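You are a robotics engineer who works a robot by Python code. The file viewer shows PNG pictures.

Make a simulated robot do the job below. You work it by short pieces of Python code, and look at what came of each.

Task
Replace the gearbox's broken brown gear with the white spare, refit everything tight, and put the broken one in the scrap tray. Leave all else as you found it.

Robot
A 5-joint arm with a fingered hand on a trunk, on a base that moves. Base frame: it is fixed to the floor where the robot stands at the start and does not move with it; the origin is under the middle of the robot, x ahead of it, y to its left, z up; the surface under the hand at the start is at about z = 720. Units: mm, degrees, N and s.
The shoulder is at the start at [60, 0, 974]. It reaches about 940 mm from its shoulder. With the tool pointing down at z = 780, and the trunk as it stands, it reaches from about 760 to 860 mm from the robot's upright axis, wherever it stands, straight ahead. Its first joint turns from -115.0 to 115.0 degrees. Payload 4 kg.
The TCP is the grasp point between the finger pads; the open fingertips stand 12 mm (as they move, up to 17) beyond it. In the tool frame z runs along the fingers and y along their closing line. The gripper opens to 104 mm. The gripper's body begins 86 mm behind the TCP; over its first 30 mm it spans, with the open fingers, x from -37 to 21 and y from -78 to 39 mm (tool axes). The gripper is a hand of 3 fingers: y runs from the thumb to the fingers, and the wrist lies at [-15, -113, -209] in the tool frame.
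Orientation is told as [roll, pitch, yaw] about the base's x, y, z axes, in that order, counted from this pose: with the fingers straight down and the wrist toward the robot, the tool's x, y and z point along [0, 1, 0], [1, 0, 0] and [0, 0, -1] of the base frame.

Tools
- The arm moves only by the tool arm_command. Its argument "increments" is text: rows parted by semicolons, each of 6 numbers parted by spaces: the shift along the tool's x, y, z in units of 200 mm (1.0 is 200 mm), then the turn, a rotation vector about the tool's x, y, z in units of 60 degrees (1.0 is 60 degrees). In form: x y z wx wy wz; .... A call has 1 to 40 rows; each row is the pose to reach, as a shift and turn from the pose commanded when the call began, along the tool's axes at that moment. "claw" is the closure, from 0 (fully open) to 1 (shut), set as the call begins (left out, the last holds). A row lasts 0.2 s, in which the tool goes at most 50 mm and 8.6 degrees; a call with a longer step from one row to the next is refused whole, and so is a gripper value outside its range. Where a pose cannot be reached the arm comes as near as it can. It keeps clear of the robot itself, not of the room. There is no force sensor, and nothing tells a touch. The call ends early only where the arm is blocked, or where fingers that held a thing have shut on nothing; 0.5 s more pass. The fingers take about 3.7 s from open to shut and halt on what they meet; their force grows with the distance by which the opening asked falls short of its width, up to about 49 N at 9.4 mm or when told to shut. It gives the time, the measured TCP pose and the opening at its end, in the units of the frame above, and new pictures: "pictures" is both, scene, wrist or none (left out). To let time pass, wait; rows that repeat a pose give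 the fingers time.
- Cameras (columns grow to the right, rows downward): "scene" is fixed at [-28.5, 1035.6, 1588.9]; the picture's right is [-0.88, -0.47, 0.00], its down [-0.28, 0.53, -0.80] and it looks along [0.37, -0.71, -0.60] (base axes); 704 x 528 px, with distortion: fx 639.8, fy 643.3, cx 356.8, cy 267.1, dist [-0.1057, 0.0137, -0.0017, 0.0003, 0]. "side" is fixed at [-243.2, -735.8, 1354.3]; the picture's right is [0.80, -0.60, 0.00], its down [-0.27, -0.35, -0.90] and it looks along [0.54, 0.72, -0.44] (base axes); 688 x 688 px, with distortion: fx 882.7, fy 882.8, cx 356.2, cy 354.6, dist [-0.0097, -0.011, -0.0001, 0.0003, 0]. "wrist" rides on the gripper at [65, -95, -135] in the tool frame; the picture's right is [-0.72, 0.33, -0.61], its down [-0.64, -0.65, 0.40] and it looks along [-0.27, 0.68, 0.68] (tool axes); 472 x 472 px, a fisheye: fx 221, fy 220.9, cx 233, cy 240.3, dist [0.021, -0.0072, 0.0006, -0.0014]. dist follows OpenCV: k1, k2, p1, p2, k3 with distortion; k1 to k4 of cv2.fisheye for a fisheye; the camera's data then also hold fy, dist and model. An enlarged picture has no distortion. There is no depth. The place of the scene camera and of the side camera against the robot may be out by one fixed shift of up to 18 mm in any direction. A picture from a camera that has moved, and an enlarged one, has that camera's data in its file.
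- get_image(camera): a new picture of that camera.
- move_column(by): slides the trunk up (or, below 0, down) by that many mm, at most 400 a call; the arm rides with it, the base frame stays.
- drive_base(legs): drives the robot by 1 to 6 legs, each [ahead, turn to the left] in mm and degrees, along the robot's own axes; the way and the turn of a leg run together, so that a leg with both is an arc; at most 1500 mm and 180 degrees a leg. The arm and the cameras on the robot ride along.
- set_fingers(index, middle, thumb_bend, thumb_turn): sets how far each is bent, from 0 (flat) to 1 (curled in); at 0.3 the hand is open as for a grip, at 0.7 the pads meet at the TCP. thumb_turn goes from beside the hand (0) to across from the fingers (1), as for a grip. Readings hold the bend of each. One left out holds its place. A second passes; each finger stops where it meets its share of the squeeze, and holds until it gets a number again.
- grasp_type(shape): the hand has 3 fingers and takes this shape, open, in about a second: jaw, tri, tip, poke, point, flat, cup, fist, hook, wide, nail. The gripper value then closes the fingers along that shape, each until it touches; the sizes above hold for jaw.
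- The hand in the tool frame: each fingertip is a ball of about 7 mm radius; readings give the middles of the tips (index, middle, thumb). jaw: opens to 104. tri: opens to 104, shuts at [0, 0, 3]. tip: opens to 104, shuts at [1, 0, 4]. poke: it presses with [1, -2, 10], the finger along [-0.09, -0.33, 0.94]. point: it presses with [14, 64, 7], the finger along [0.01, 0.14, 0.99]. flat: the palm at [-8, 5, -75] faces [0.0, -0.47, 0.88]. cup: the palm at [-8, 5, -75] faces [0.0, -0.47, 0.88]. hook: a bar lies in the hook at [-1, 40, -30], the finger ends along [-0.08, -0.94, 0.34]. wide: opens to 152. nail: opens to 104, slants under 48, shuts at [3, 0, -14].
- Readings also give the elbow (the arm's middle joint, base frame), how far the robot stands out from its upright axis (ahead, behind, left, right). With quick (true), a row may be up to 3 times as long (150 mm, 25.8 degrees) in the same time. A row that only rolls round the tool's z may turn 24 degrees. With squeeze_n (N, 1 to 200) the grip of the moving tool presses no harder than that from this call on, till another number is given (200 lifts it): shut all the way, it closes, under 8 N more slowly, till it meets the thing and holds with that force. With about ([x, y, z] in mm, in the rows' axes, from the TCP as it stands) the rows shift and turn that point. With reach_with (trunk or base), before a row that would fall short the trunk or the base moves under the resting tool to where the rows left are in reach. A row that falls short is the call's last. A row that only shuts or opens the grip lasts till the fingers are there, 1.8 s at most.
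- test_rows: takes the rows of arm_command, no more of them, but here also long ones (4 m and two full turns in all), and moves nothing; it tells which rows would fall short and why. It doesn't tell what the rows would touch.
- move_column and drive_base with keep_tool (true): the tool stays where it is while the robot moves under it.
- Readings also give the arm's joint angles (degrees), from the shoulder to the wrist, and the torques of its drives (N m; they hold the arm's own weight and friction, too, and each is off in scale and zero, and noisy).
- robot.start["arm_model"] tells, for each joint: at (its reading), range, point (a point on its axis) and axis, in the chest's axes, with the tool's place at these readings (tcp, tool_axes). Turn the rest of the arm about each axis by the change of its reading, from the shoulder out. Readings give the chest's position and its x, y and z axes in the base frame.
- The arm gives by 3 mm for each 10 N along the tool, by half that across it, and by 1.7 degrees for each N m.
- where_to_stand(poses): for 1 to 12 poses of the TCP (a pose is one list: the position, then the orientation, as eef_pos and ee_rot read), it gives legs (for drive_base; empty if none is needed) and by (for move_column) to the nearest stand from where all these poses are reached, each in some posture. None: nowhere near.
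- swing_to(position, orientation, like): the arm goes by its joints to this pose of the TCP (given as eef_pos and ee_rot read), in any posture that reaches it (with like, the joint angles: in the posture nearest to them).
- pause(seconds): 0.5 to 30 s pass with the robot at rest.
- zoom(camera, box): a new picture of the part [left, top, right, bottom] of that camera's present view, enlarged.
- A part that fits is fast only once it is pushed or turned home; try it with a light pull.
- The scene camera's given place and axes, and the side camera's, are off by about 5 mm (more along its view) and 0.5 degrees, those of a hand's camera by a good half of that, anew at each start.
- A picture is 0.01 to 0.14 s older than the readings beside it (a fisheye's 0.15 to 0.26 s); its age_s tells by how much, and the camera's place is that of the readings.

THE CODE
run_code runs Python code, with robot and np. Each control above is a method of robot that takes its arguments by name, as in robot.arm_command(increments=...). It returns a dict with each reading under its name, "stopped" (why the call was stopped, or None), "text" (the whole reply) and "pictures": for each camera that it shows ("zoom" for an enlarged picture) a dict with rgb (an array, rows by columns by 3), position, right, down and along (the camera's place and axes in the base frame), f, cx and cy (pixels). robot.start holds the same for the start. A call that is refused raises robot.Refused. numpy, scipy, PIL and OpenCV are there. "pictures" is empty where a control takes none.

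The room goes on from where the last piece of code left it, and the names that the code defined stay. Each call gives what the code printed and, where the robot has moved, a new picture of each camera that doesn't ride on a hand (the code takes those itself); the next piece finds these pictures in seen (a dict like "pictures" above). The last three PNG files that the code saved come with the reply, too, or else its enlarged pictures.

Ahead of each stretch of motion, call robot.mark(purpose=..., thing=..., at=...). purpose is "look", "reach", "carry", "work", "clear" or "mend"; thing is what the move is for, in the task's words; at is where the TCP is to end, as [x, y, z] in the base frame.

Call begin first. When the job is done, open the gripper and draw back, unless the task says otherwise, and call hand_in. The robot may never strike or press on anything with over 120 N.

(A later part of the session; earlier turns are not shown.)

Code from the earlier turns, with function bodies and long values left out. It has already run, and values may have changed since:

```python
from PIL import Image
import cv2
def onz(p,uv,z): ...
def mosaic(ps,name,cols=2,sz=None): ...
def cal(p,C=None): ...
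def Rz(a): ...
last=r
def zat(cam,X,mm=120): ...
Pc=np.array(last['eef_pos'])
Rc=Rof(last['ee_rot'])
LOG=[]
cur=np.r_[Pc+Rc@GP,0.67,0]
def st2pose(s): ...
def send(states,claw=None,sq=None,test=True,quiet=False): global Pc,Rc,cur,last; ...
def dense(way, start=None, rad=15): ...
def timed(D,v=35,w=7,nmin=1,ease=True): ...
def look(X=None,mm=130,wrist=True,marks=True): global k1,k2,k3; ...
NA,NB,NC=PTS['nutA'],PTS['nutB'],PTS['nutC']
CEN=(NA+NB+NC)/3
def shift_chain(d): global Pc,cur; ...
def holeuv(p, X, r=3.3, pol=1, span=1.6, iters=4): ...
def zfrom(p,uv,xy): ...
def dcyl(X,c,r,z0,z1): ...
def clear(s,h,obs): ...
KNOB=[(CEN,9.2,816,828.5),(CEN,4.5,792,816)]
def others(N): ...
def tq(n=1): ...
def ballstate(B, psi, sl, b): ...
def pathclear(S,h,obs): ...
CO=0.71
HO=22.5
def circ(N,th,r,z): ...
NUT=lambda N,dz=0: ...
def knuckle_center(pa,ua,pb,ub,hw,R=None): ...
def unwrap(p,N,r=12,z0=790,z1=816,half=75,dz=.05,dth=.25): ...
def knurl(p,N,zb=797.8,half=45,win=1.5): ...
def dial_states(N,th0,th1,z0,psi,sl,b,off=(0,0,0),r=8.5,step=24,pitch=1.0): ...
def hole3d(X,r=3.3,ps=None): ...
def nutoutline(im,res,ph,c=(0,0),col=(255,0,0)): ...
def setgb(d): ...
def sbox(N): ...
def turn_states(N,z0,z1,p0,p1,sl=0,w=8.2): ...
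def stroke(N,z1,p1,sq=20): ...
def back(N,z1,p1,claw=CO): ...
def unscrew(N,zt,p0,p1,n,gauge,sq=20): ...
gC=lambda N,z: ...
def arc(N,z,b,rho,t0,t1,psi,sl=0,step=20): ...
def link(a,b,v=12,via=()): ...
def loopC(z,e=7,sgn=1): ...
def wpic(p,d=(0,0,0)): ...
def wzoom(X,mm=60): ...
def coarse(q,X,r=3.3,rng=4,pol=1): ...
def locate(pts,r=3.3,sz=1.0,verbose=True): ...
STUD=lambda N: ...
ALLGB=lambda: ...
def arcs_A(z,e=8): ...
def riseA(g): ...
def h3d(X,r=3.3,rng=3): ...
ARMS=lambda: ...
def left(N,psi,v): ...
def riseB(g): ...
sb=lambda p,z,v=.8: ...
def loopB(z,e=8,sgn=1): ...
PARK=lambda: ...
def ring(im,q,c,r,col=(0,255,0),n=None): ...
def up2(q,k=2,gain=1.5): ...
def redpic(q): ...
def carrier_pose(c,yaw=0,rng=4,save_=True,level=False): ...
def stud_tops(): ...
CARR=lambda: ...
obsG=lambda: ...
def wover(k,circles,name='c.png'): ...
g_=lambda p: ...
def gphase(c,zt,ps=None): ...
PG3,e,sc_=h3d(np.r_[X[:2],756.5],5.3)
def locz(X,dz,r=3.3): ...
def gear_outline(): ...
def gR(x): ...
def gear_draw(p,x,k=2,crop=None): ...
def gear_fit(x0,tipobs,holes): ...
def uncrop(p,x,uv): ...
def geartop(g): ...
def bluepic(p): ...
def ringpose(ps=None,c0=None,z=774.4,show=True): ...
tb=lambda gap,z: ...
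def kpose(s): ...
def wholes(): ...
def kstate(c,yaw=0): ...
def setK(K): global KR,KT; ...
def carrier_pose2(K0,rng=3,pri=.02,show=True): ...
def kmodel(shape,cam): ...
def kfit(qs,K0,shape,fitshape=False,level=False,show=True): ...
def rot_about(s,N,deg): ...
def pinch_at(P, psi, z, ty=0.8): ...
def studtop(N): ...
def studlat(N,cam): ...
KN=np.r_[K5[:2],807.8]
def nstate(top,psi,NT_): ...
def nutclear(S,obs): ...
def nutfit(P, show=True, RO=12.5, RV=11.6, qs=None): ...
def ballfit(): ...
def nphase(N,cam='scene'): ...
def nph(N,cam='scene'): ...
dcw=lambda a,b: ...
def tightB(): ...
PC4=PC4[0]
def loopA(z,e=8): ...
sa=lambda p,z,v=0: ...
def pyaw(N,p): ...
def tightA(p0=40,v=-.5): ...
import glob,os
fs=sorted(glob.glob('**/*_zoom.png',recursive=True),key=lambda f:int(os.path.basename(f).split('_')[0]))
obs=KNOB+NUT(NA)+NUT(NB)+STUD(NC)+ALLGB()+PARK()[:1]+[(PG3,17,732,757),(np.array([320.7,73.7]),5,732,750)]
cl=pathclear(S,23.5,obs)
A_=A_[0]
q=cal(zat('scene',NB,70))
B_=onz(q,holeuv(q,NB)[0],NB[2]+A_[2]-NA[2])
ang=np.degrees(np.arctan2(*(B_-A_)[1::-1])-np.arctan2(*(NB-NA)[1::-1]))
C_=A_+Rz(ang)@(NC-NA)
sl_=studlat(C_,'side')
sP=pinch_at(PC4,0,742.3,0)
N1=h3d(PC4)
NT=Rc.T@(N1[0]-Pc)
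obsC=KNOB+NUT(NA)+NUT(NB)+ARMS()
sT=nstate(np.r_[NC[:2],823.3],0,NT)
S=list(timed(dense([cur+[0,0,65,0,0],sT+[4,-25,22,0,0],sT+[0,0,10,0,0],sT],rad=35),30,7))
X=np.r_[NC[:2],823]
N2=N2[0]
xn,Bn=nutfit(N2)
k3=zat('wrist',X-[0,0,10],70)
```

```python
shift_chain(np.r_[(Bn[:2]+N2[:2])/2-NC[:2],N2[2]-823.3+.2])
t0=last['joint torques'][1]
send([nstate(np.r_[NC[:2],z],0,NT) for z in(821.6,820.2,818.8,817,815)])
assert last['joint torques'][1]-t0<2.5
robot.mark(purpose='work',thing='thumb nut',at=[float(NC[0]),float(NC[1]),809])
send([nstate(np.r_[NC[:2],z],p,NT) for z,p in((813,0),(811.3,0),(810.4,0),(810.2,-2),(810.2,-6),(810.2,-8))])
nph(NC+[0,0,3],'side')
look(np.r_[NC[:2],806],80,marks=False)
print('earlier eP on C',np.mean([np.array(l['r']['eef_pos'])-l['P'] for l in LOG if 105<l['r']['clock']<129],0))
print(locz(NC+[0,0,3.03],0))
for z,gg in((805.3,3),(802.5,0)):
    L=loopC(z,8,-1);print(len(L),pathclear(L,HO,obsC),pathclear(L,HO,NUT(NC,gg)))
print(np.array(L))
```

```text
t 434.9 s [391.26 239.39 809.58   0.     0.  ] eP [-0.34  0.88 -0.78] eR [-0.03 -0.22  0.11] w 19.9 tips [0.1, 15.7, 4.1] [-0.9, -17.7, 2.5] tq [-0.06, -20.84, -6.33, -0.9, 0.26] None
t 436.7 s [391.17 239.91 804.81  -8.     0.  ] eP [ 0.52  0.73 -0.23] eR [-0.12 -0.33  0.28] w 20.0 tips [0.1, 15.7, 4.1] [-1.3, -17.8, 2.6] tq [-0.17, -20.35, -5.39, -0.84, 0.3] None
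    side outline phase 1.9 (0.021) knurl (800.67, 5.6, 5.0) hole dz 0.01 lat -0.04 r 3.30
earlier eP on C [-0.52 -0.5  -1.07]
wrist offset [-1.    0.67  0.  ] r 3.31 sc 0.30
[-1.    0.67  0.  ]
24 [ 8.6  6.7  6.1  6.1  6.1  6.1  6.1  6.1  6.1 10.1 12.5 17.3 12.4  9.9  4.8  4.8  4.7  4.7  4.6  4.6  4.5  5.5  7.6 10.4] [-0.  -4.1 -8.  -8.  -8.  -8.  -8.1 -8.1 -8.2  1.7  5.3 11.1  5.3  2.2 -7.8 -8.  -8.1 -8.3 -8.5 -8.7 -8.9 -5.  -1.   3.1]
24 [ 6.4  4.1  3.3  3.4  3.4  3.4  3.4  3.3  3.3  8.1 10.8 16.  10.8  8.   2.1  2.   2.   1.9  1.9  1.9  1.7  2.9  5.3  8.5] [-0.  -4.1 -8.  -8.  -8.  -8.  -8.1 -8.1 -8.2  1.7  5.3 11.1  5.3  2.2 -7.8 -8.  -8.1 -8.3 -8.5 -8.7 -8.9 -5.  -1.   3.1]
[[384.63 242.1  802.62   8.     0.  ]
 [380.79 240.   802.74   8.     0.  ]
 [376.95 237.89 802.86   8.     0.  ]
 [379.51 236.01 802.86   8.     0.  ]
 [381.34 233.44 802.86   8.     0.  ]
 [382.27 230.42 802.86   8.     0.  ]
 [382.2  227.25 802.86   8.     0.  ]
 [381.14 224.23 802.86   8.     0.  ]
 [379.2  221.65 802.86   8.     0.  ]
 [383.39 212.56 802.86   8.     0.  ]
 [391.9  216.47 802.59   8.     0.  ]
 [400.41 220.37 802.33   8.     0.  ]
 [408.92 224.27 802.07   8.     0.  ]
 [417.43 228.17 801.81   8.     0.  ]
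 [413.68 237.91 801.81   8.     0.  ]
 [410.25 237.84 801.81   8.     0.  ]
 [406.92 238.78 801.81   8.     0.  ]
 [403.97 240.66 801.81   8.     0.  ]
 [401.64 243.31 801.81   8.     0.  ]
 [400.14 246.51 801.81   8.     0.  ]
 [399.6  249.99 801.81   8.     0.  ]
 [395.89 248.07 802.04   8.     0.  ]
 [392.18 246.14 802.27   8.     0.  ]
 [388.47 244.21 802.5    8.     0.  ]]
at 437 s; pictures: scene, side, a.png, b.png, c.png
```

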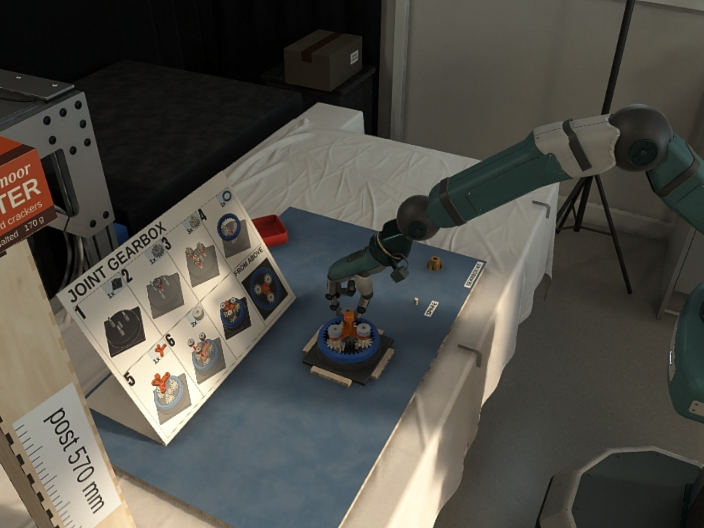

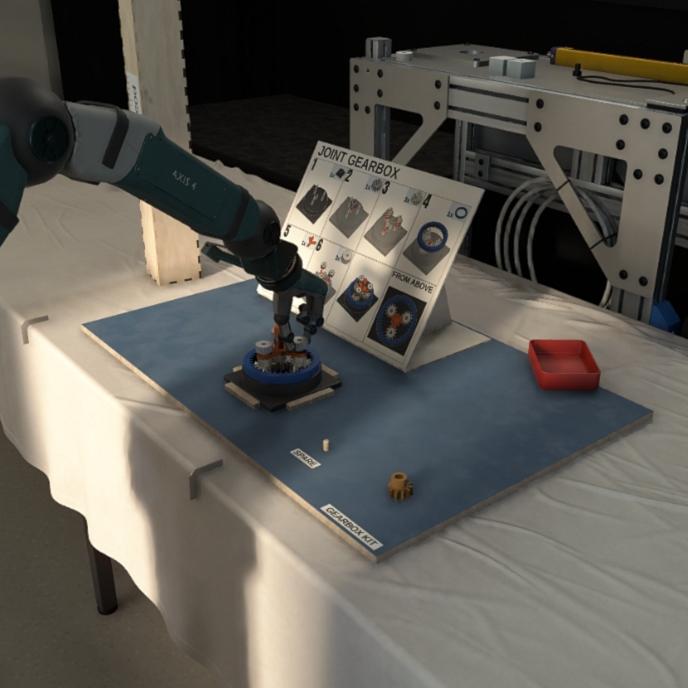

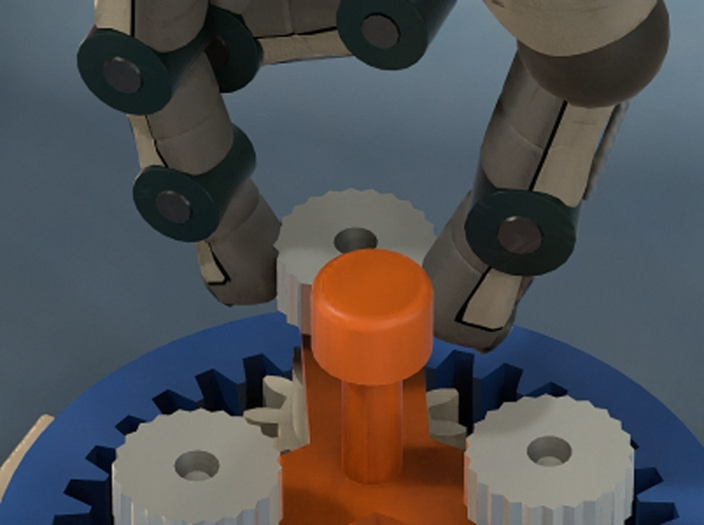

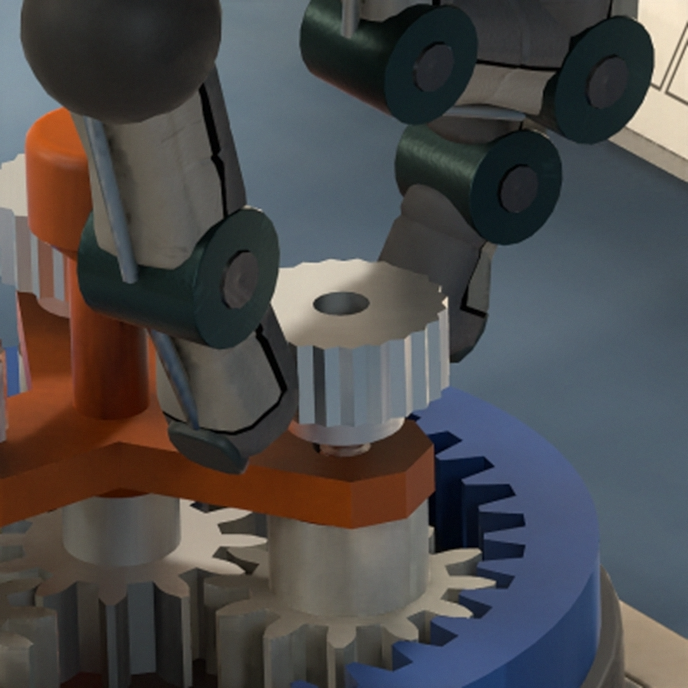

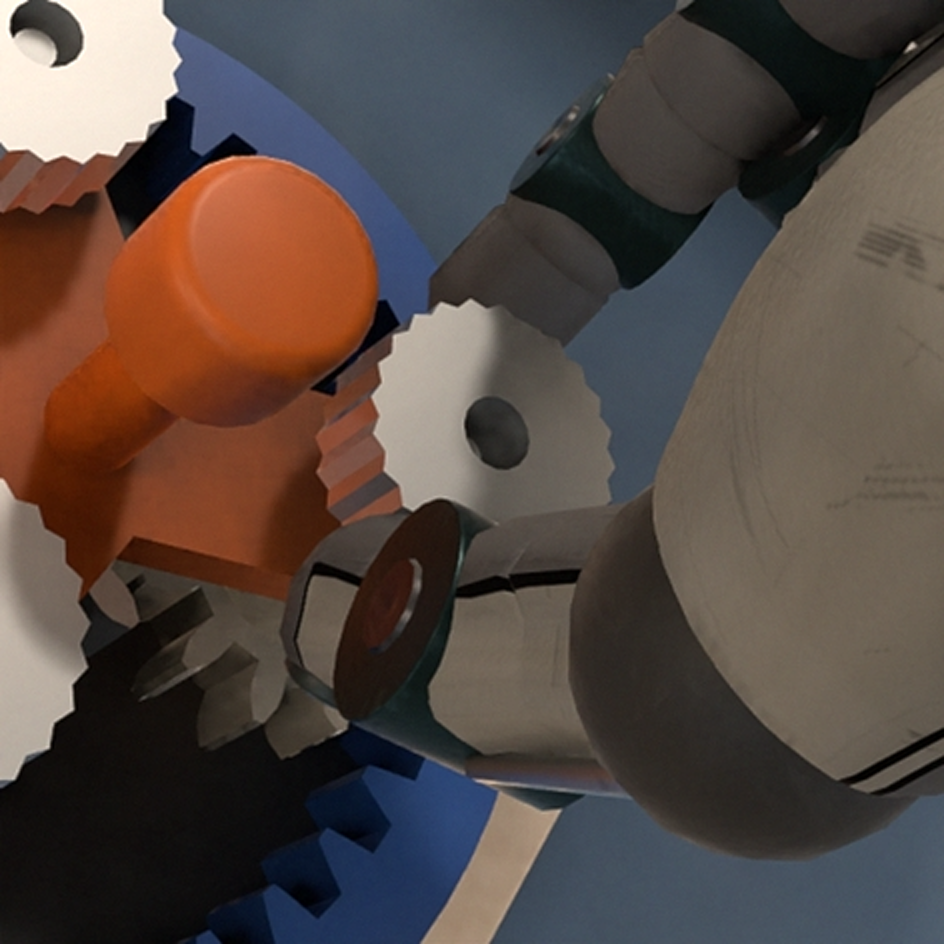

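```python
d=locate([NA-[0,0,.05],NB,NC+[0,0,3.0]]);assert np.abs(d).max()<2
shift_chain(d*.8)
print(pathclear(loopC(802.5,8,-1),HO,NUT(NA)+NUT(NB)+KNOB))
def riseC(g):
    q=cal(zat('side',NC+[0,0,g-5],50));uv,r,e=holeuv(q,NC+[0,0,g]);z,lat=zfrom(q,uv,NC);k=knurl(q,NC,797.65+g,half=25,win=1.2)
    print('   C hole %.2f lat %.2f r %.2f | knurl %.2f'%(z-NC[2],lat,r,k[0]-797.65));return z-NC[2]
g=3.0;L=loopC(802.5+g-.2,8,-1)
pre=[cur.copy()]+list(timed(dense([L[-1]]),6,7.5,ease=False))
print(pathclear(pre,HO,obsC),pathclear(pre,HO,NUT(NC,g)))
robot.mark(purpose='work',thing='thumb nut',at=[float(v) for v in st2pose(L[-1])[0]])
send(pre+L,claw=CO)
g1=riseC(2.5);dg=g-g1;g=g1
while .3<dg<.8 and g>.45:
    send(loopC(802.5+g-.2,8,-1));g1=riseC(g-.5);dg=g-g1;g=g1
look(np.r_[NC[:2],806],100,marks=False)
```

```text
hole [345.28 263.89 807.75] score 0.30 r 3.31 e 0.02 [ 1.18 -0.1   0.  ]
  hole [389.53 291.03 807.73] score 0.25 r 3.30 e 0.02 [ 1.61 -0.35  0.  ]
  hole [390.97 239.21 810.82] score 0.30 r 3.31 e 0.02 [ 1.02 -0.68  0.  ]
hand offset [-0.55  0.48 -0.61 -0.17 -0.22  0.54] res 0.68
[14.2 14.4 11.4 14.5 17.2 19.4 21.1 22.1 22.1 30.8 35.7 35.5 32.3 31.1 21.  19.9 18.3 16.1 13.3 10.2  6.9  9.3 12.3 14.2]
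[ 8.8  9.5 10.  10.4] [2.7 3.1 3.2 3.1]
t 443.4 s [388.47 244.21 805.3    8.     0.  ] eP [-0.42  0.65 -0.24] eR [-0.07  0.08 -0.  ] w 29.7 tips [0.6, 21.9, 4.1] [-2.6, -19.0, 1.8] tq [0.7, -21.32, -7.04, -0.83, 0.29] None
   C hole 2.41 lat -0.04 r 3.30 | knurl 2.46
t 448.7 s [388.47 244.21 804.71   8.     0.  ] eP [-0.02  1.05 -0.05] eR [-0.11 -0.06  0.1 ] w 27.3 tips [0.8, 20.9, 3.9] [-2.6, -19.0, 1.8] tq [0.91, -21.07, -6.57, -1.0, 0.24] None
   C hole 1.82 lat -0.04 r 3.31 | knurl 1.88
t 454.0 s [388.47 244.21 804.12   8.     0.  ] eP [-0.32  1.65 -1.36] eR [-0.15  0.03  0.3 ] w 26.2 tips [0.1, 22.1, 3.5] [0.0, -18.0, 1.9] tq [0.97, -21.19, -6.51, -1.07, 0.25] None
   C hole 1.25 lat -0.06 r 3.31 | knurl 1.30
t 459.3 s [388.47 244.21 803.55   8.     0.  ] eP [-0.52  0.05 -0.89] eR [-0.1  -0.28  0.3 ] w 27.9 tips [0.1, 22.1, 3.5] [-2.2, -20.3, 2.4] tq [0.96, -21.73, -6.83, -0.96, 0.22] None
   C hole 0.65 lat -0.06 r 3.31 | knurl 0.69
t 464.6 s [388.47 244.21 802.95   8.     0.  ] eP [-0.72  0.25 -0.69] eR [-0.15  0.03  0.2 ] w 29.3 tips [-0.4, 20.7, 4.3] [-2.2, -20.3, 2.4] tq [0.16, -21.04, -7.14, -0.78, 0.26] None
   C hole 0.07 lat -0.06 r 3.31 | knurl 0.13
at 465 s; pictures: scene, side, a.png, b.png, c.png
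```

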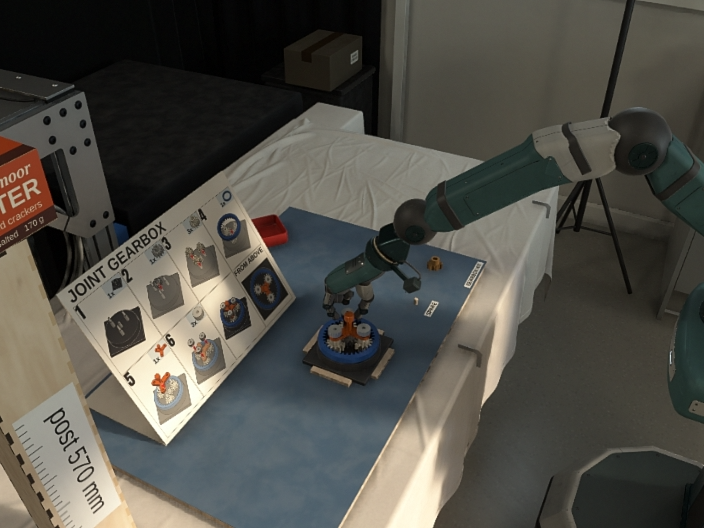

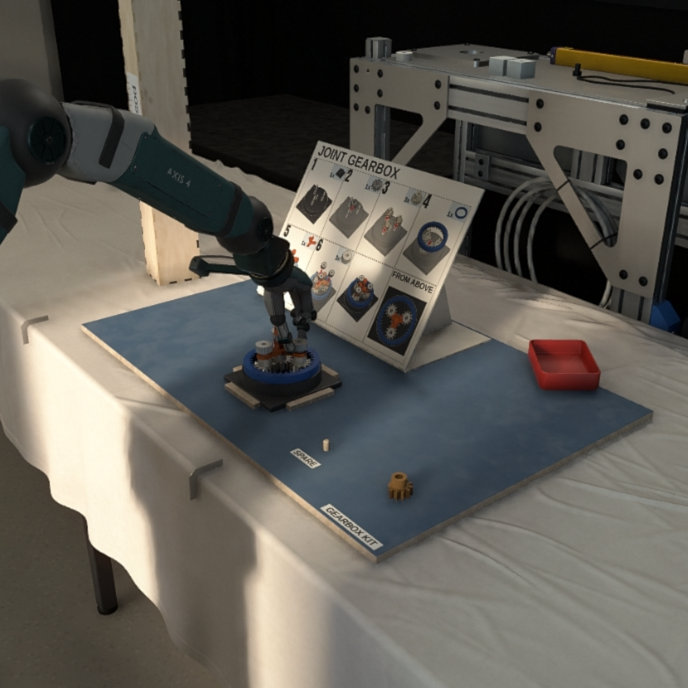

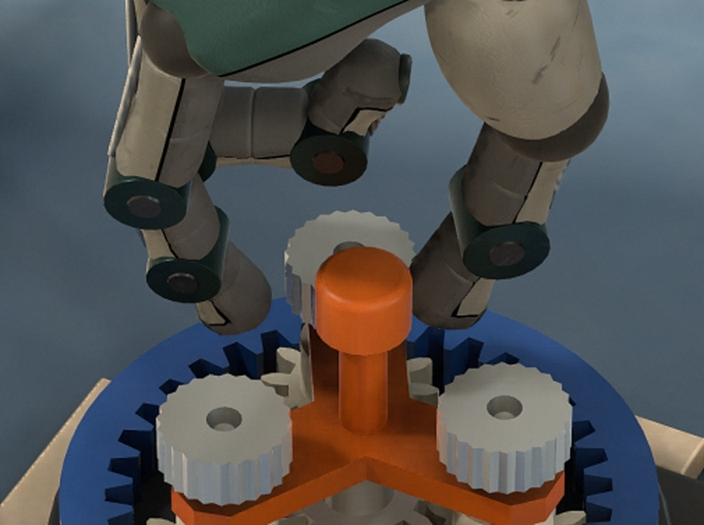

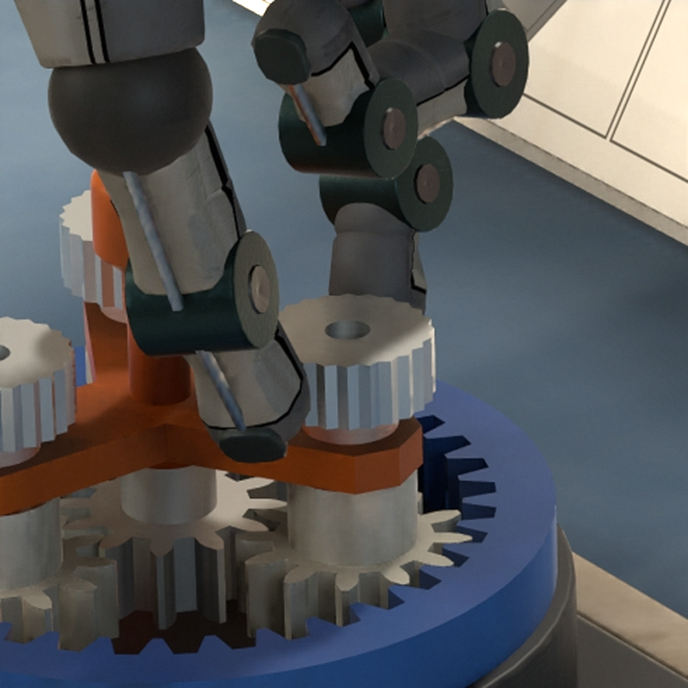

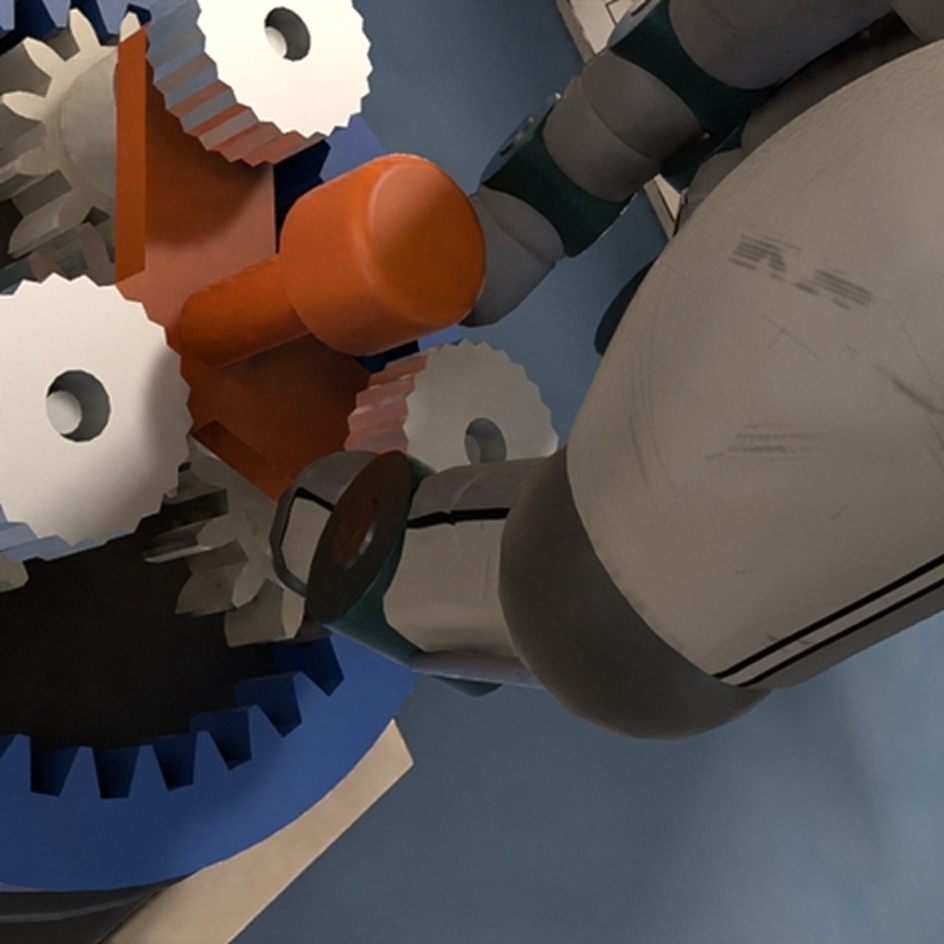

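```python
sC=lambda p,z,v=0:np.r_[left(NC,p,v),z,p,0]
S=list(timed(dense([sC(12,802.2),sC(28,801.8)],rad=2),5,8))
print(pathclear(S,HO,obsC),pathclear(S,HO,NUT(NC)),[float(round(clear(sC(p,801.8),16.5,obsC),1)) for p in(28,20,10,0,-10,-20,-30,-40)])
robot.mark(purpose='work',thing='thumb nut',at=[float(NC[0]),float(NC[1]),805.3])
send(S)
d=locate([NA-[0,0,.05],NB,NC]);assert np.abs(d).max()<2
shift_chain(d*.7)
a,qa=nph(NC,'side')
s=sC(28,801.8)
send([s,s]+list(timed(np.linspace(s,sC(9,801.8),40),30,6)),claw=1,sq=26)
b,qb=nph(NC,'side');print('turned %.1f mod 15'%dcw(a,b));p=9
while p>-36 and abs(last['fingertips'][2][0])<3:
    send([sC(p-2,801.8),sC(p-4.5,801.8),sC(p-6.5,801.8)]);p-=6.5
    c,qc=nph(NC,'side');t=dcw(b,c);b=c;print('turned %.1f'%t)
    if t<1.5: break
mosaic([qa,qc],'a.png')
```

```text
[8.9 8.7 8.6 8.6 8.1 7.8 7.6] [2.8 2.6 2.7 2.7 2.7 2.7 2.7] [3.8, 4.2, 4.1, 4.1, 3.4, 2.6, 1.9, 1.1]
t 466.3 s [390.97 239.21 801.8   28.     0.  ] eP [-0.44  0.03 -0.06] eR [-0.21  0.07  0.16] w 30.9 tips [-0.4, 20.7, 4.3] [0.2, -22.7, 3.8] tq [-0.78, -21.04, -6.05, -0.77, 0.26] None
  hole [345.28 263.89 807.75] score 0.27 r 3.30 e 0.03 [-1.49 -1.01  0.  ]
  hole [389.53 291.03 807.73] score 0.30 r 3.30 e 0.04 [-1.68 -0.36  0.  ]
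  hole [390.97 239.21 807.82] score 0.30 r 3.32 e 0.04 [ 0.05 -0.16  0.  ]
hand offset [ 0.38  0.23 -0.27  0.58  0.74 -0.87] res 1.23
    side outline phase 10.9 (0.029) knurl (797.61, 0.6, 2.3) hole dz 0.09 lat -0.02 r 3.27
t 469.3 s [390.97 239.21 801.8    9.     0.  ] eP [-0.6   0.41 -0.93] eR [ 0.1  -0.29  0.08] w 18.7 tips [0.7, 15.9, 3.0] [-0.5, -17.3, 3.4] tq [-0.98, -20.83, -7.03, -0.81, 0.41] None
    side outline phase 14.8 (0.018) knurl (797.67, 5.0, 0.9) hole dz 0.04 lat -0.07 r 3.31
turned 11.2 mod 15
t 470.5 s [390.97 239.21 801.8    2.5    0.  ] eP [-0.59 -0.65 -0.49] eR [-0.2  -0.08  0.24] w 19.2 tips [0.7, 15.9, 3.0] [2.6, -16.7, 2.8] tq [-1.67, -20.88, -6.61, -0.7, 0.51] None
    side outline phase 1.6 (0.020) knurl (797.68, 6.6, 4.7) hole dz 0.01 lat -0.09 r 3.30
turned -1.8
at 471 s; pictures: scene, side, a.png
```

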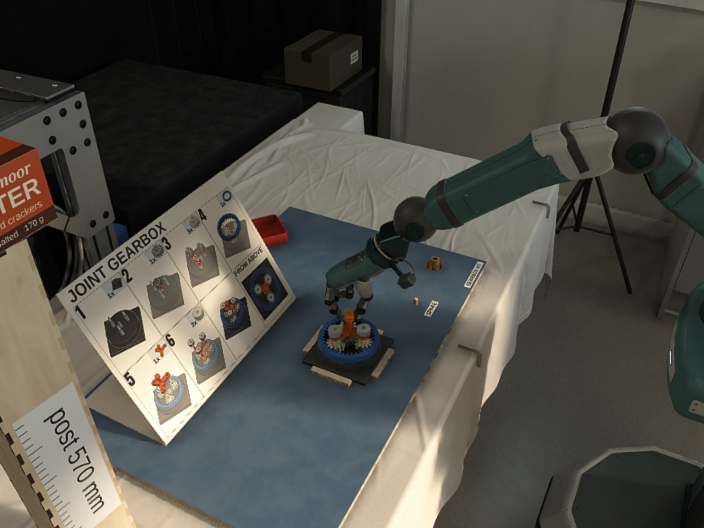

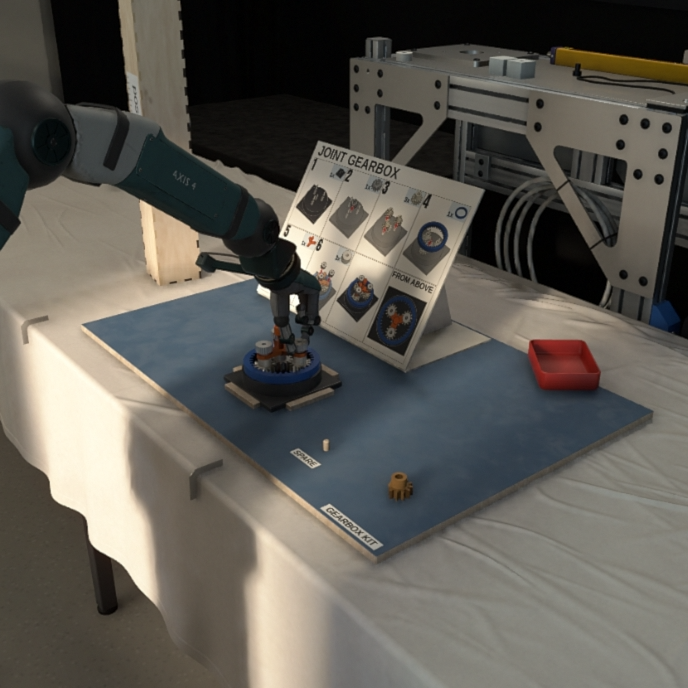

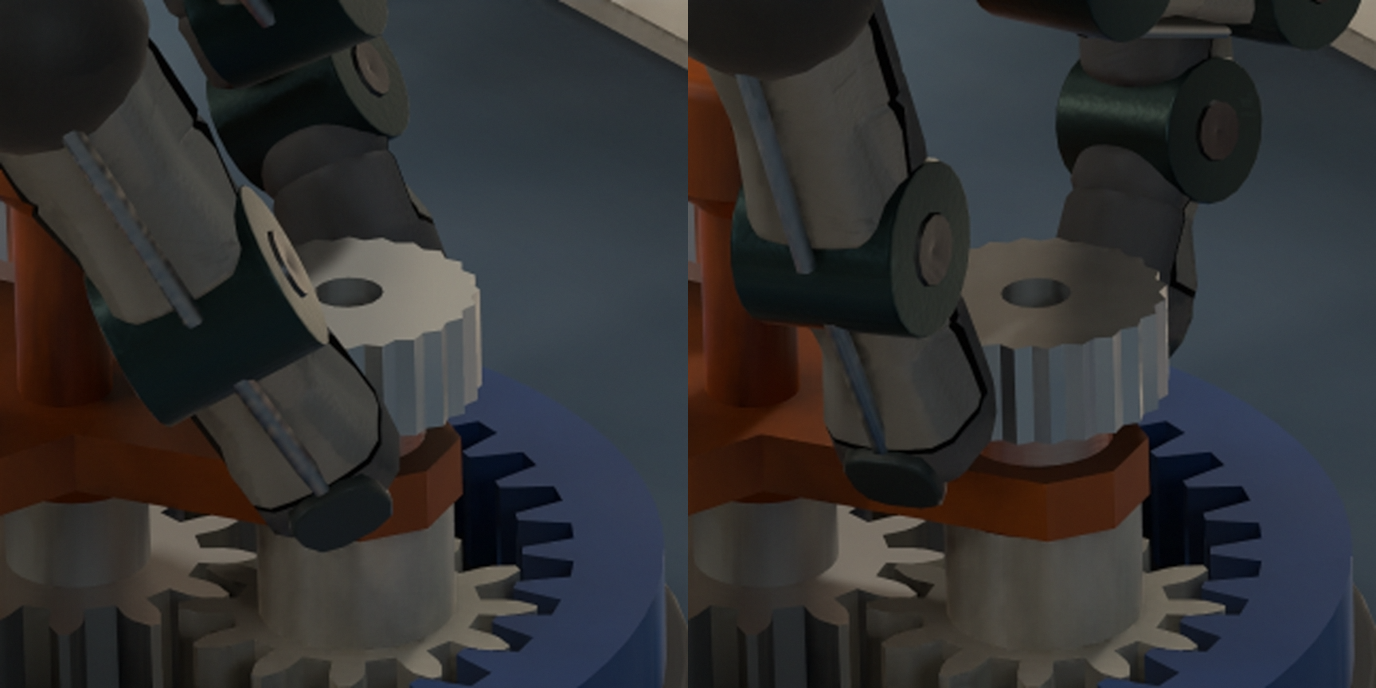

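```python
n=0
while p>-30 and abs(last['fingertips'][2][0])<3.6:
    send([sC(p-2,801.8),sC(p-4.2,801.8),sC(p-6,801.8)]);p-=6
    c,qc=nph(NC,'side');t=(b-c+1)%15-1;b=c;print('turned %.1f'%t)
    n=n+1 if t<1.5 else 0
    if n>=2 or (n==1 and last['fingertips'][2][0]<-1.5): break
mosaic([qa,qc],'a.png')
```

```text
t 471.4 s [390.97 239.21 801.8   -3.5    0.  ] eP [-0.82 -0.29 -0.61] eR [-0.08 -0.23  0.25] w 19.3 tips [0.7, 15.9, 3.0] [1.6, -16.8, 2.3] tq [-2.01, -21.86, -7.23, -0.93, 0.4] None
    side outline phase 11.2 (0.020) knurl (797.65, 0.5, 4.9) hole dz 0.01 lat -0.10 r 3.30
turned 5.3
t 472.4 s [390.97 239.21 801.8   -9.5    0.  ] eP [-0.98  0.1  -0.62] eR [-0.03 -0.11  0.13] w 19.3 tips [0.7, 15.9, 3.0] [1.2, -15.7, 3.4] tq [-1.34, -22.74, -7.4, -1.26, 0.53] None
    side outline phase 6.8 (0.021) knurl (797.7, 10.9, 4.7) hole dz -0.01 lat -0.09 r 3.30
turned 4.5
t 473.2 s [390.97 239.21 801.8  -15.5    0.  ] eP [-0.89  0.2  -0.49] eR [-0.15 -0.21  0.28] w 19.3 tips [0.7, 15.9, 3.0] [1.2, -15.7, 3.4] tq [-0.15, -23.64, -8.03, -1.58, 0.52] None
    side outline phase 1.3 (0.021) knurl (797.67, 4.8, 3.9) hole dz -0.01 lat -0.10 r 3.30
turned 5.4
t 474.8 s [390.97 239.21 801.8  -21.5    0.  ] eP [-0.92  0.32 -0.44] eR [-0.28 -0.18  0.3 ] w 19.3 tips [0.7, 15.9, 3.0] [1.2, -15.7, 3.4] tq [-0.17, -23.68, -7.96, -1.43, 0.45] None
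    side outline phase 11.0 (0.024) knurl (797.65, 14.5, 3.5) hole dz -0.02 lat -0.10 r 3.29
turned 5.4
t 475.6 s [390.97 239.21 801.8  -27.5    0.  ] eP [-0.88  0.66 -0.35] eR [-0.23 -0.16  0.28] w 19.3 tips [0.7, 15.9, 3.0] [1.2, -15.7, 3.4] tq [-0.11, -23.26, -7.51, -1.73, 0.52] None
    side outline phase 6.4 (0.028) knurl (797.69, 10.4, 2.9) hole dz -0.03 lat -0.09 r 3.29
turned 4.5
t 477.1 s [390.97 239.21 801.8  -33.5    0.  ] eP [-0.85  0.82 -0.19] eR [-0.26 -0.13  0.31] w 19.2 tips [0.7, 15.9, 3.0] [0.0, -15.8, 2.9] tq [1.45, -23.17, -7.21, -1.7, 0.37] None
    side outline phase 1.5 (0.028) knurl (797.68, 5.5, 3.0) hole dz -0.04 lat -0.08 r 3.28
turned 4.9
at 477 s; pictures: scene, side, a.png
```

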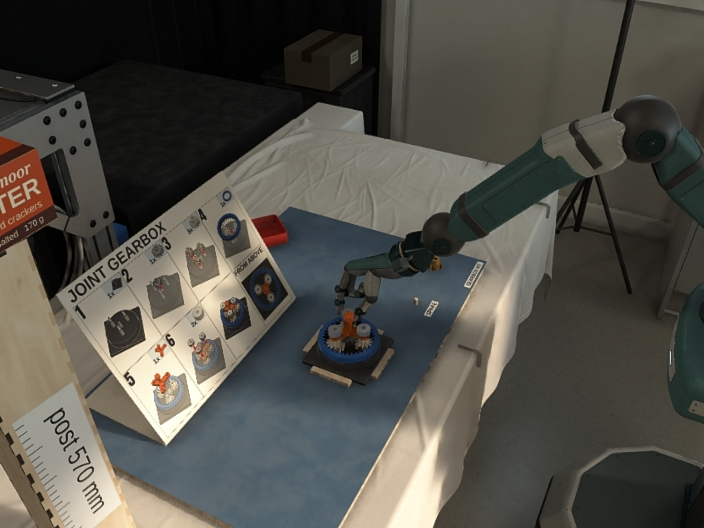

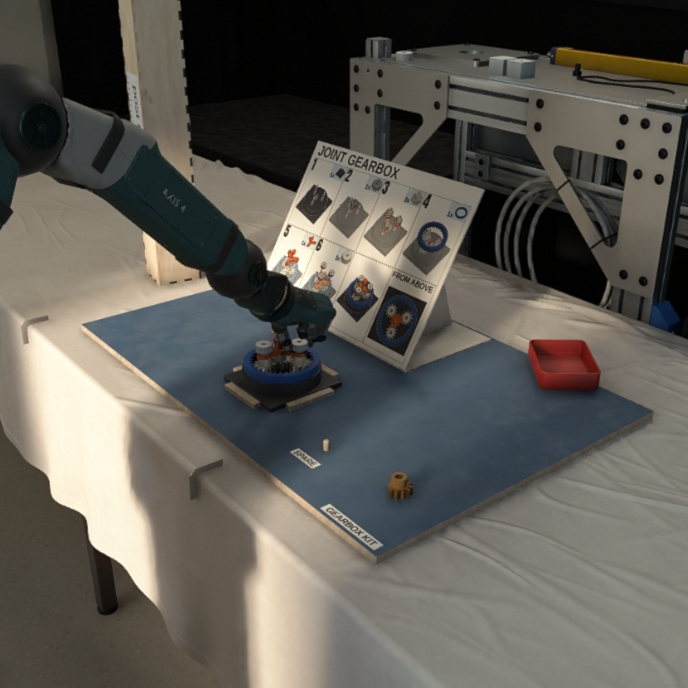

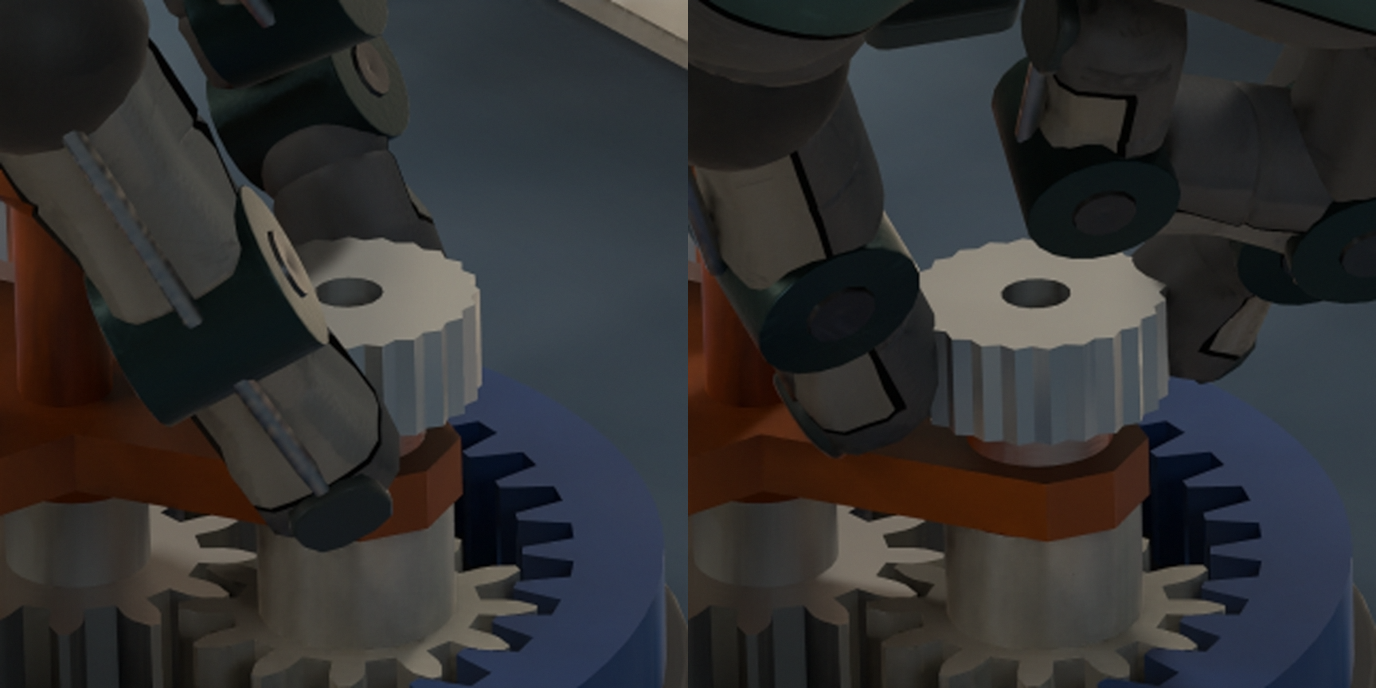

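```python
send([cur.copy()]+list(timed(np.linspace(cur,sC(-2,801.6),40),30,8.2)),claw=CO)
a,qa=nph(NC,'side');d=locate([NA-[0,0,.05],NB,NC],verbose=False);print(d,Rc.T@d)
send([cur.copy()]+list(timed(np.linspace(cur,sC(-15,801.6),40),30,6)),claw=1,sq=26)
b,qb=nph(NC,'side');print('turned %.1f mod 15'%((a-b+1)%15-1));p=-15
while p>-33 and abs(last['fingertips'][2][0])<3:
    send([sC(p-2,801.6),sC(p-4.2,801.6),sC(p-6,801.6)]);p-=6
    c,qc=nph(NC,'side');t=(b-c+1)%15-1;b=c;print('turned %.1f'%t)
    if t<1.5: break
mosaic([qa,qc],'a.png')
```

```text
t 480.6 s [390.97 239.21 801.6   -2.     0.  ] eP [-0.59  0.05 -0.21] eR [-0.01 -0.    0.05] w 31.5 tips [-0.3, 21.8, 3.4] [0.3, -23.1, 2.2] tq [-0.36, -20.93, -6.31, -0.86, 0.4] None
    side outline phase 1.9 (0.027) knurl (797.69, 5.6, 4.6) hole dz 0.02 lat -0.08 r 3.30
[-0.37 -0.16  0.28] [-0.04 -0.4  -0.28]
t 483.1 s [390.97 239.21 801.6  -15.     0.  ] eP [-0.49  1.47 -1.2 ] eR [-0.24 -0.21  0.45] w 17.4 tips [-0.1, 16.1, 4.1] [-1.7, -15.4, 1.6] tq [1.62, -21.4, -6.15, -0.57, 0.25] None
    side outline phase 11.7 (0.025) knurl (797.65, 1.4, 4.1) hole dz -0.05 lat -0.10 r 3.29
turned 5.1 mod 15
t 483.9 s [390.97 239.21 801.6  -21.     0.  ] eP [-0.53  1.49 -1.35] eR [-0.12 -0.19  0.27] w 17.5 tips [-0.1, 16.1, 4.1] [-1.3, -15.1, 2.4] tq [-0.47, -20.41, -5.18, -0.67, 0.37] None
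    side outline phase 4.0 (0.026) knurl (797.7, 8.0, 5.4) hole dz -0.07 lat -0.08 r 3.28
turned 7.8
t 484.8 s [390.97 239.21 801.6  -27.     0.  ] eP [-0.59  2.03 -1.16] eR [-0.03 -0.3   0.36] w 17.6 tips [-0.1, 16.1, 4.1] [-2.1, -16.2, 2.3] tq [-0.94, -20.35, -5.5, -0.6, 0.37] None
    side outline phase 14.4 (0.030) knurl (797.65, 3.2, 4.8) hole dz -0.08 lat -0.08 r 3.28
turned 4.6
t 485.9 s [390.97 239.21 801.6  -33.     0.  ] eP [-0.37  1.69 -0.91] eR [-0.3  -0.33  0.4 ] w 17.5 tips [-0.1, 16.1, 4.1] [-2.1, -16.2, 2.3] tq [-1.39, -20.22, -4.99, -0.49, 0.33] None
    side outline phase 9.1 (0.031) knurl (797.65, 12.6, 4.3) hole dz -0.10 lat -0.10 r 3.29
turned 5.3
at 486 s; pictures: scene, side, a.png
```

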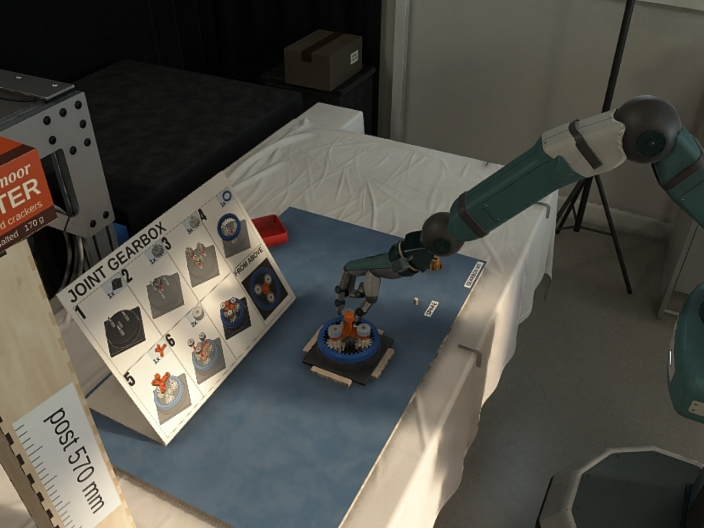

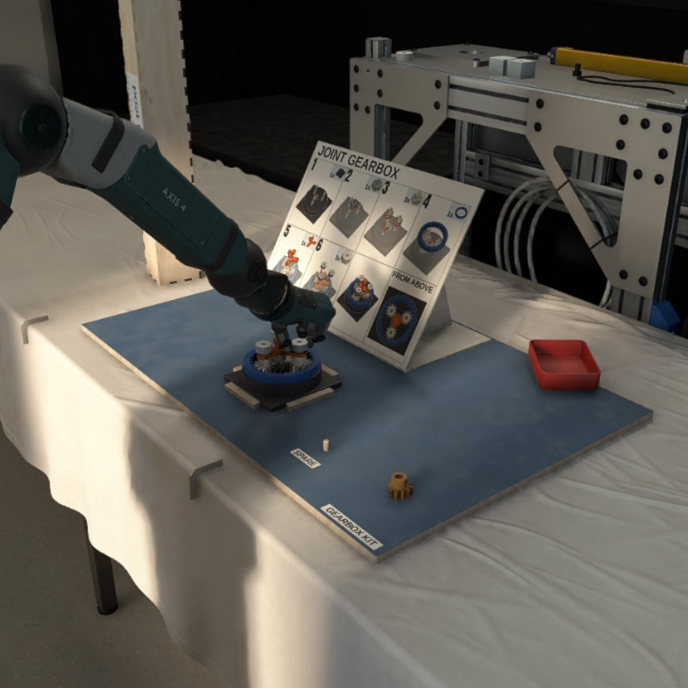

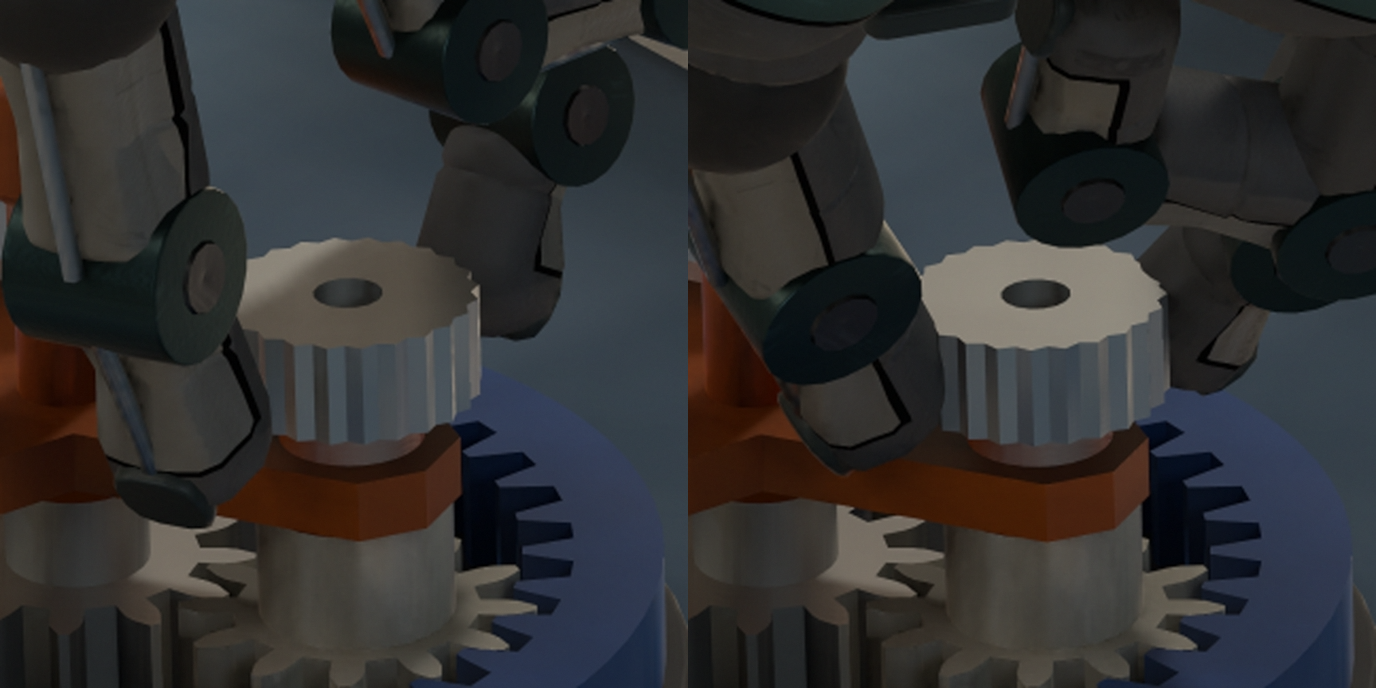

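```python
riseC(0)
send([sC(-35,801.7),sC(-37.5,801.9),sC(-39.5,802.0)]);p=-39.5
c,qc=nph(NC,'side');t=(b-c+1)%15-1;b=c;print('turned %.1f'%t);riseC(0)
nph(NA);nph(NB)
q=zat('side',NC-[0,0,12],40);Image.fromarray(np.clip(q['rgb']*1.7,0,255).astype(np.uint8)).save('a.png')
```

```text
C hole -0.10 lat -0.10 r 3.29 | knurl -0.08
t 486.8 s [390.97 239.21 802.   -39.5    0.  ] eP [-1.72  1.2  -0.54] eR [-0.43 -0.26  0.49] w 18.1 tips [-0.4, 16.3, 4.3] [-0.7, -15.1, 1.9] tq [-1.99, -20.05, -5.01, -0.65, 0.39] None
    side outline phase 9.8 (0.008) knurl (798.4, 10.7, 3.6) hole dz -0.73 lat -0.84 r 3.80
turned -0.6
   C hole -0.82 lat -0.78 r 3.66 | knurl -0.09
    scene outline phase 14.8 (0.045) knurl (797.6, 3.3, 2.7) hole dz -0.21 lat 0.05 r 3.32
    scene outline phase 11.5 (0.037) knurl (797.5, 7.9, 2.8) hole dz -0.17 lat 0.03 r 3.31
at 487 s; pictures: scene, side, a.png
```

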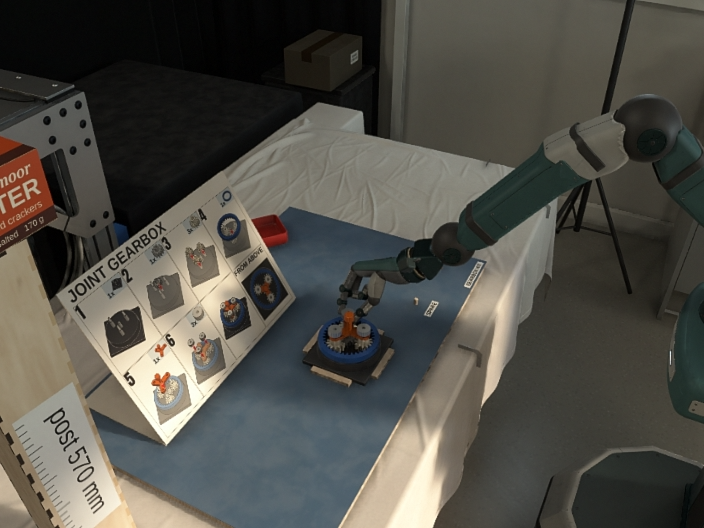

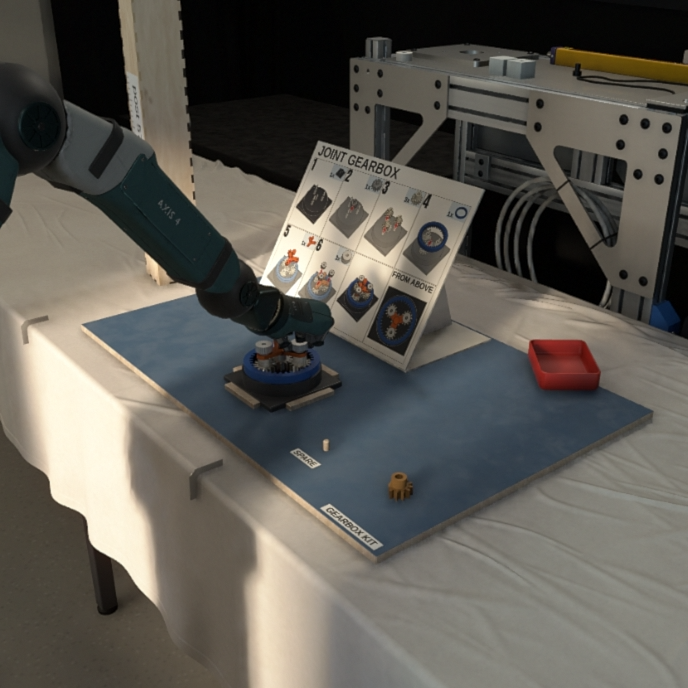

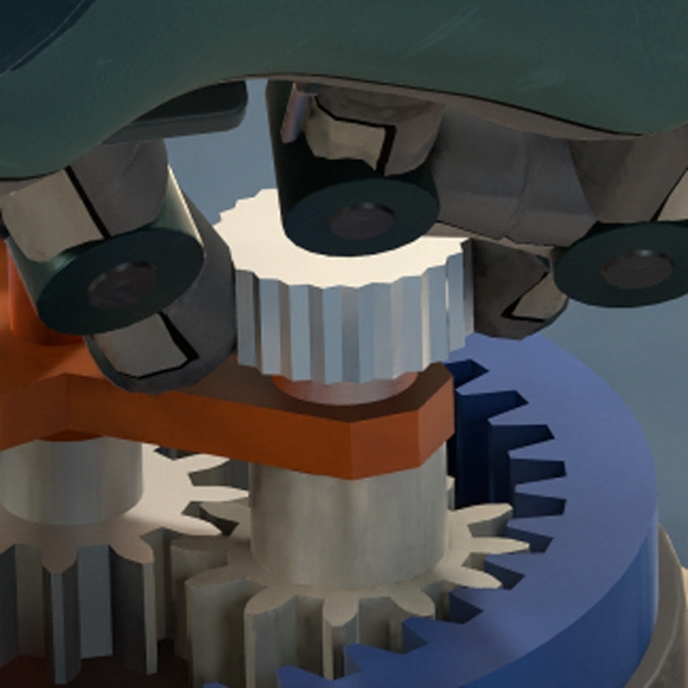

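```python
l=np.cross([0,0,1],NC-qc['position']);l/=np.linalg.norm(l)
Pn=onz(qb,holeuv(qb,NC)[0],NC[2]);print(Pn-NC)
print('psi -15:',knurl(qb,Pn,NC[2]-10.3,half=35,win=1.2),' psi -33: 12.6  now:',knurl(qc,Pn,NC[2]-10.3,half=35,win=1.2))
```

```text
[-0.14 -0.04  0.  ]
psi -15: (797.65, 1.4, 4.1)  psi -33: 12.6  now: (797.66, 7.0, 3.5)
at 487 s; pictures: none, as the robot has not moved
```

```python
send([cur.copy()]+list(timed(np.linspace(cur,sC(-2,801.6),40),30,8.2)),claw=CO)
a,qa=nph(NC,'side');riseC(0);nph(NA);nph(NB);d=locate([NA-[0,0,.05],NB,NC],verbose=False);print(d,Rc.T@d)
send([cur.copy()]+list(timed(np.linspace(cur,sC(-13,801.6),40),30,6)),claw=1,sq=26)
b,qb=nph(NC,'side');print('turned %.1f mod 15'%((a-b+1)%15-1));p=-13
while p>-30 and abs(last['fingertips'][2][0])<3:
    send([sC(p-2,801.6),sC(p-4.2,801.6),sC(p-6,801.6)]);p-=6
    c,qc=nph(NC,'side');t=(b-c+1)%15-1;b=c;print('turned %.1f'%t)
    if t<1.5: break
mosaic([qa,qc],'a.png')
```

```text
t 489.9 s [390.97 239.21 801.6   -2.     0.  ] eP [-0.69  0.75  0.29] eR [-0.07 -0.13  0.15] w 30.9 tips [0.0, 21.6, 3.6] [0.2, -23.4, 2.9] tq [0.31, -21.67, -6.28, -0.85, 0.35] None
    side outline phase 3.7 (0.029) knurl (797.69, 7.4, 4.8) hole dz 0.01 lat -0.12 r 3.31
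   C hole 0.01 lat -0.12 r 3.30 | knurl -0.01
    scene outline phase 14.8 (0.048) knurl (797.56, 3.3, 2.1) hole dz -0.12 lat 0.05 r 3.31
    scene outline phase 11.5 (0.038) knurl (797.5, 8.0, 3.3) hole dz -0.10 lat 0.02 r 3.31
[-0.68  0.33 -0.09] [ 0.51 -0.55  0.1 ]
t 492.2 s [390.97 239.21 801.6  -13.     0.  ] eP [-1.09  0.87 -0.51] eR [ 0.01 -0.3   0.24] w 18.0 tips [1.6, 16.3, 4.6] [-2.5, -16.2, 3.3] tq [0.88, -21.24, -6.41, -1.1, 0.37] None
    side outline phase 3.3 (0.020) knurl (797.67, 7.5, 5.3) hole dz -0.11 lat -0.11 r 3.29
turned 0.4 mod 15
t 493.0 s [390.97 239.21 801.6  -19.     0.  ] eP [-1.96  3.39 -0.67] eR [-0.14 -0.2   0.37] w 18.4 tips [1.6, 16.3, 4.6] [3.0, -14.6, 1.6] tq [4.49, -21.01, -6.56, -0.83, 0.25] None
    side outline phase 3.2 (0.030) knurl (797.69, 7.2, 2.3) hole dz -0.11 lat -0.10 r 3.29
turned 0.1
at 493 s; pictures: scene, side, a.png
```

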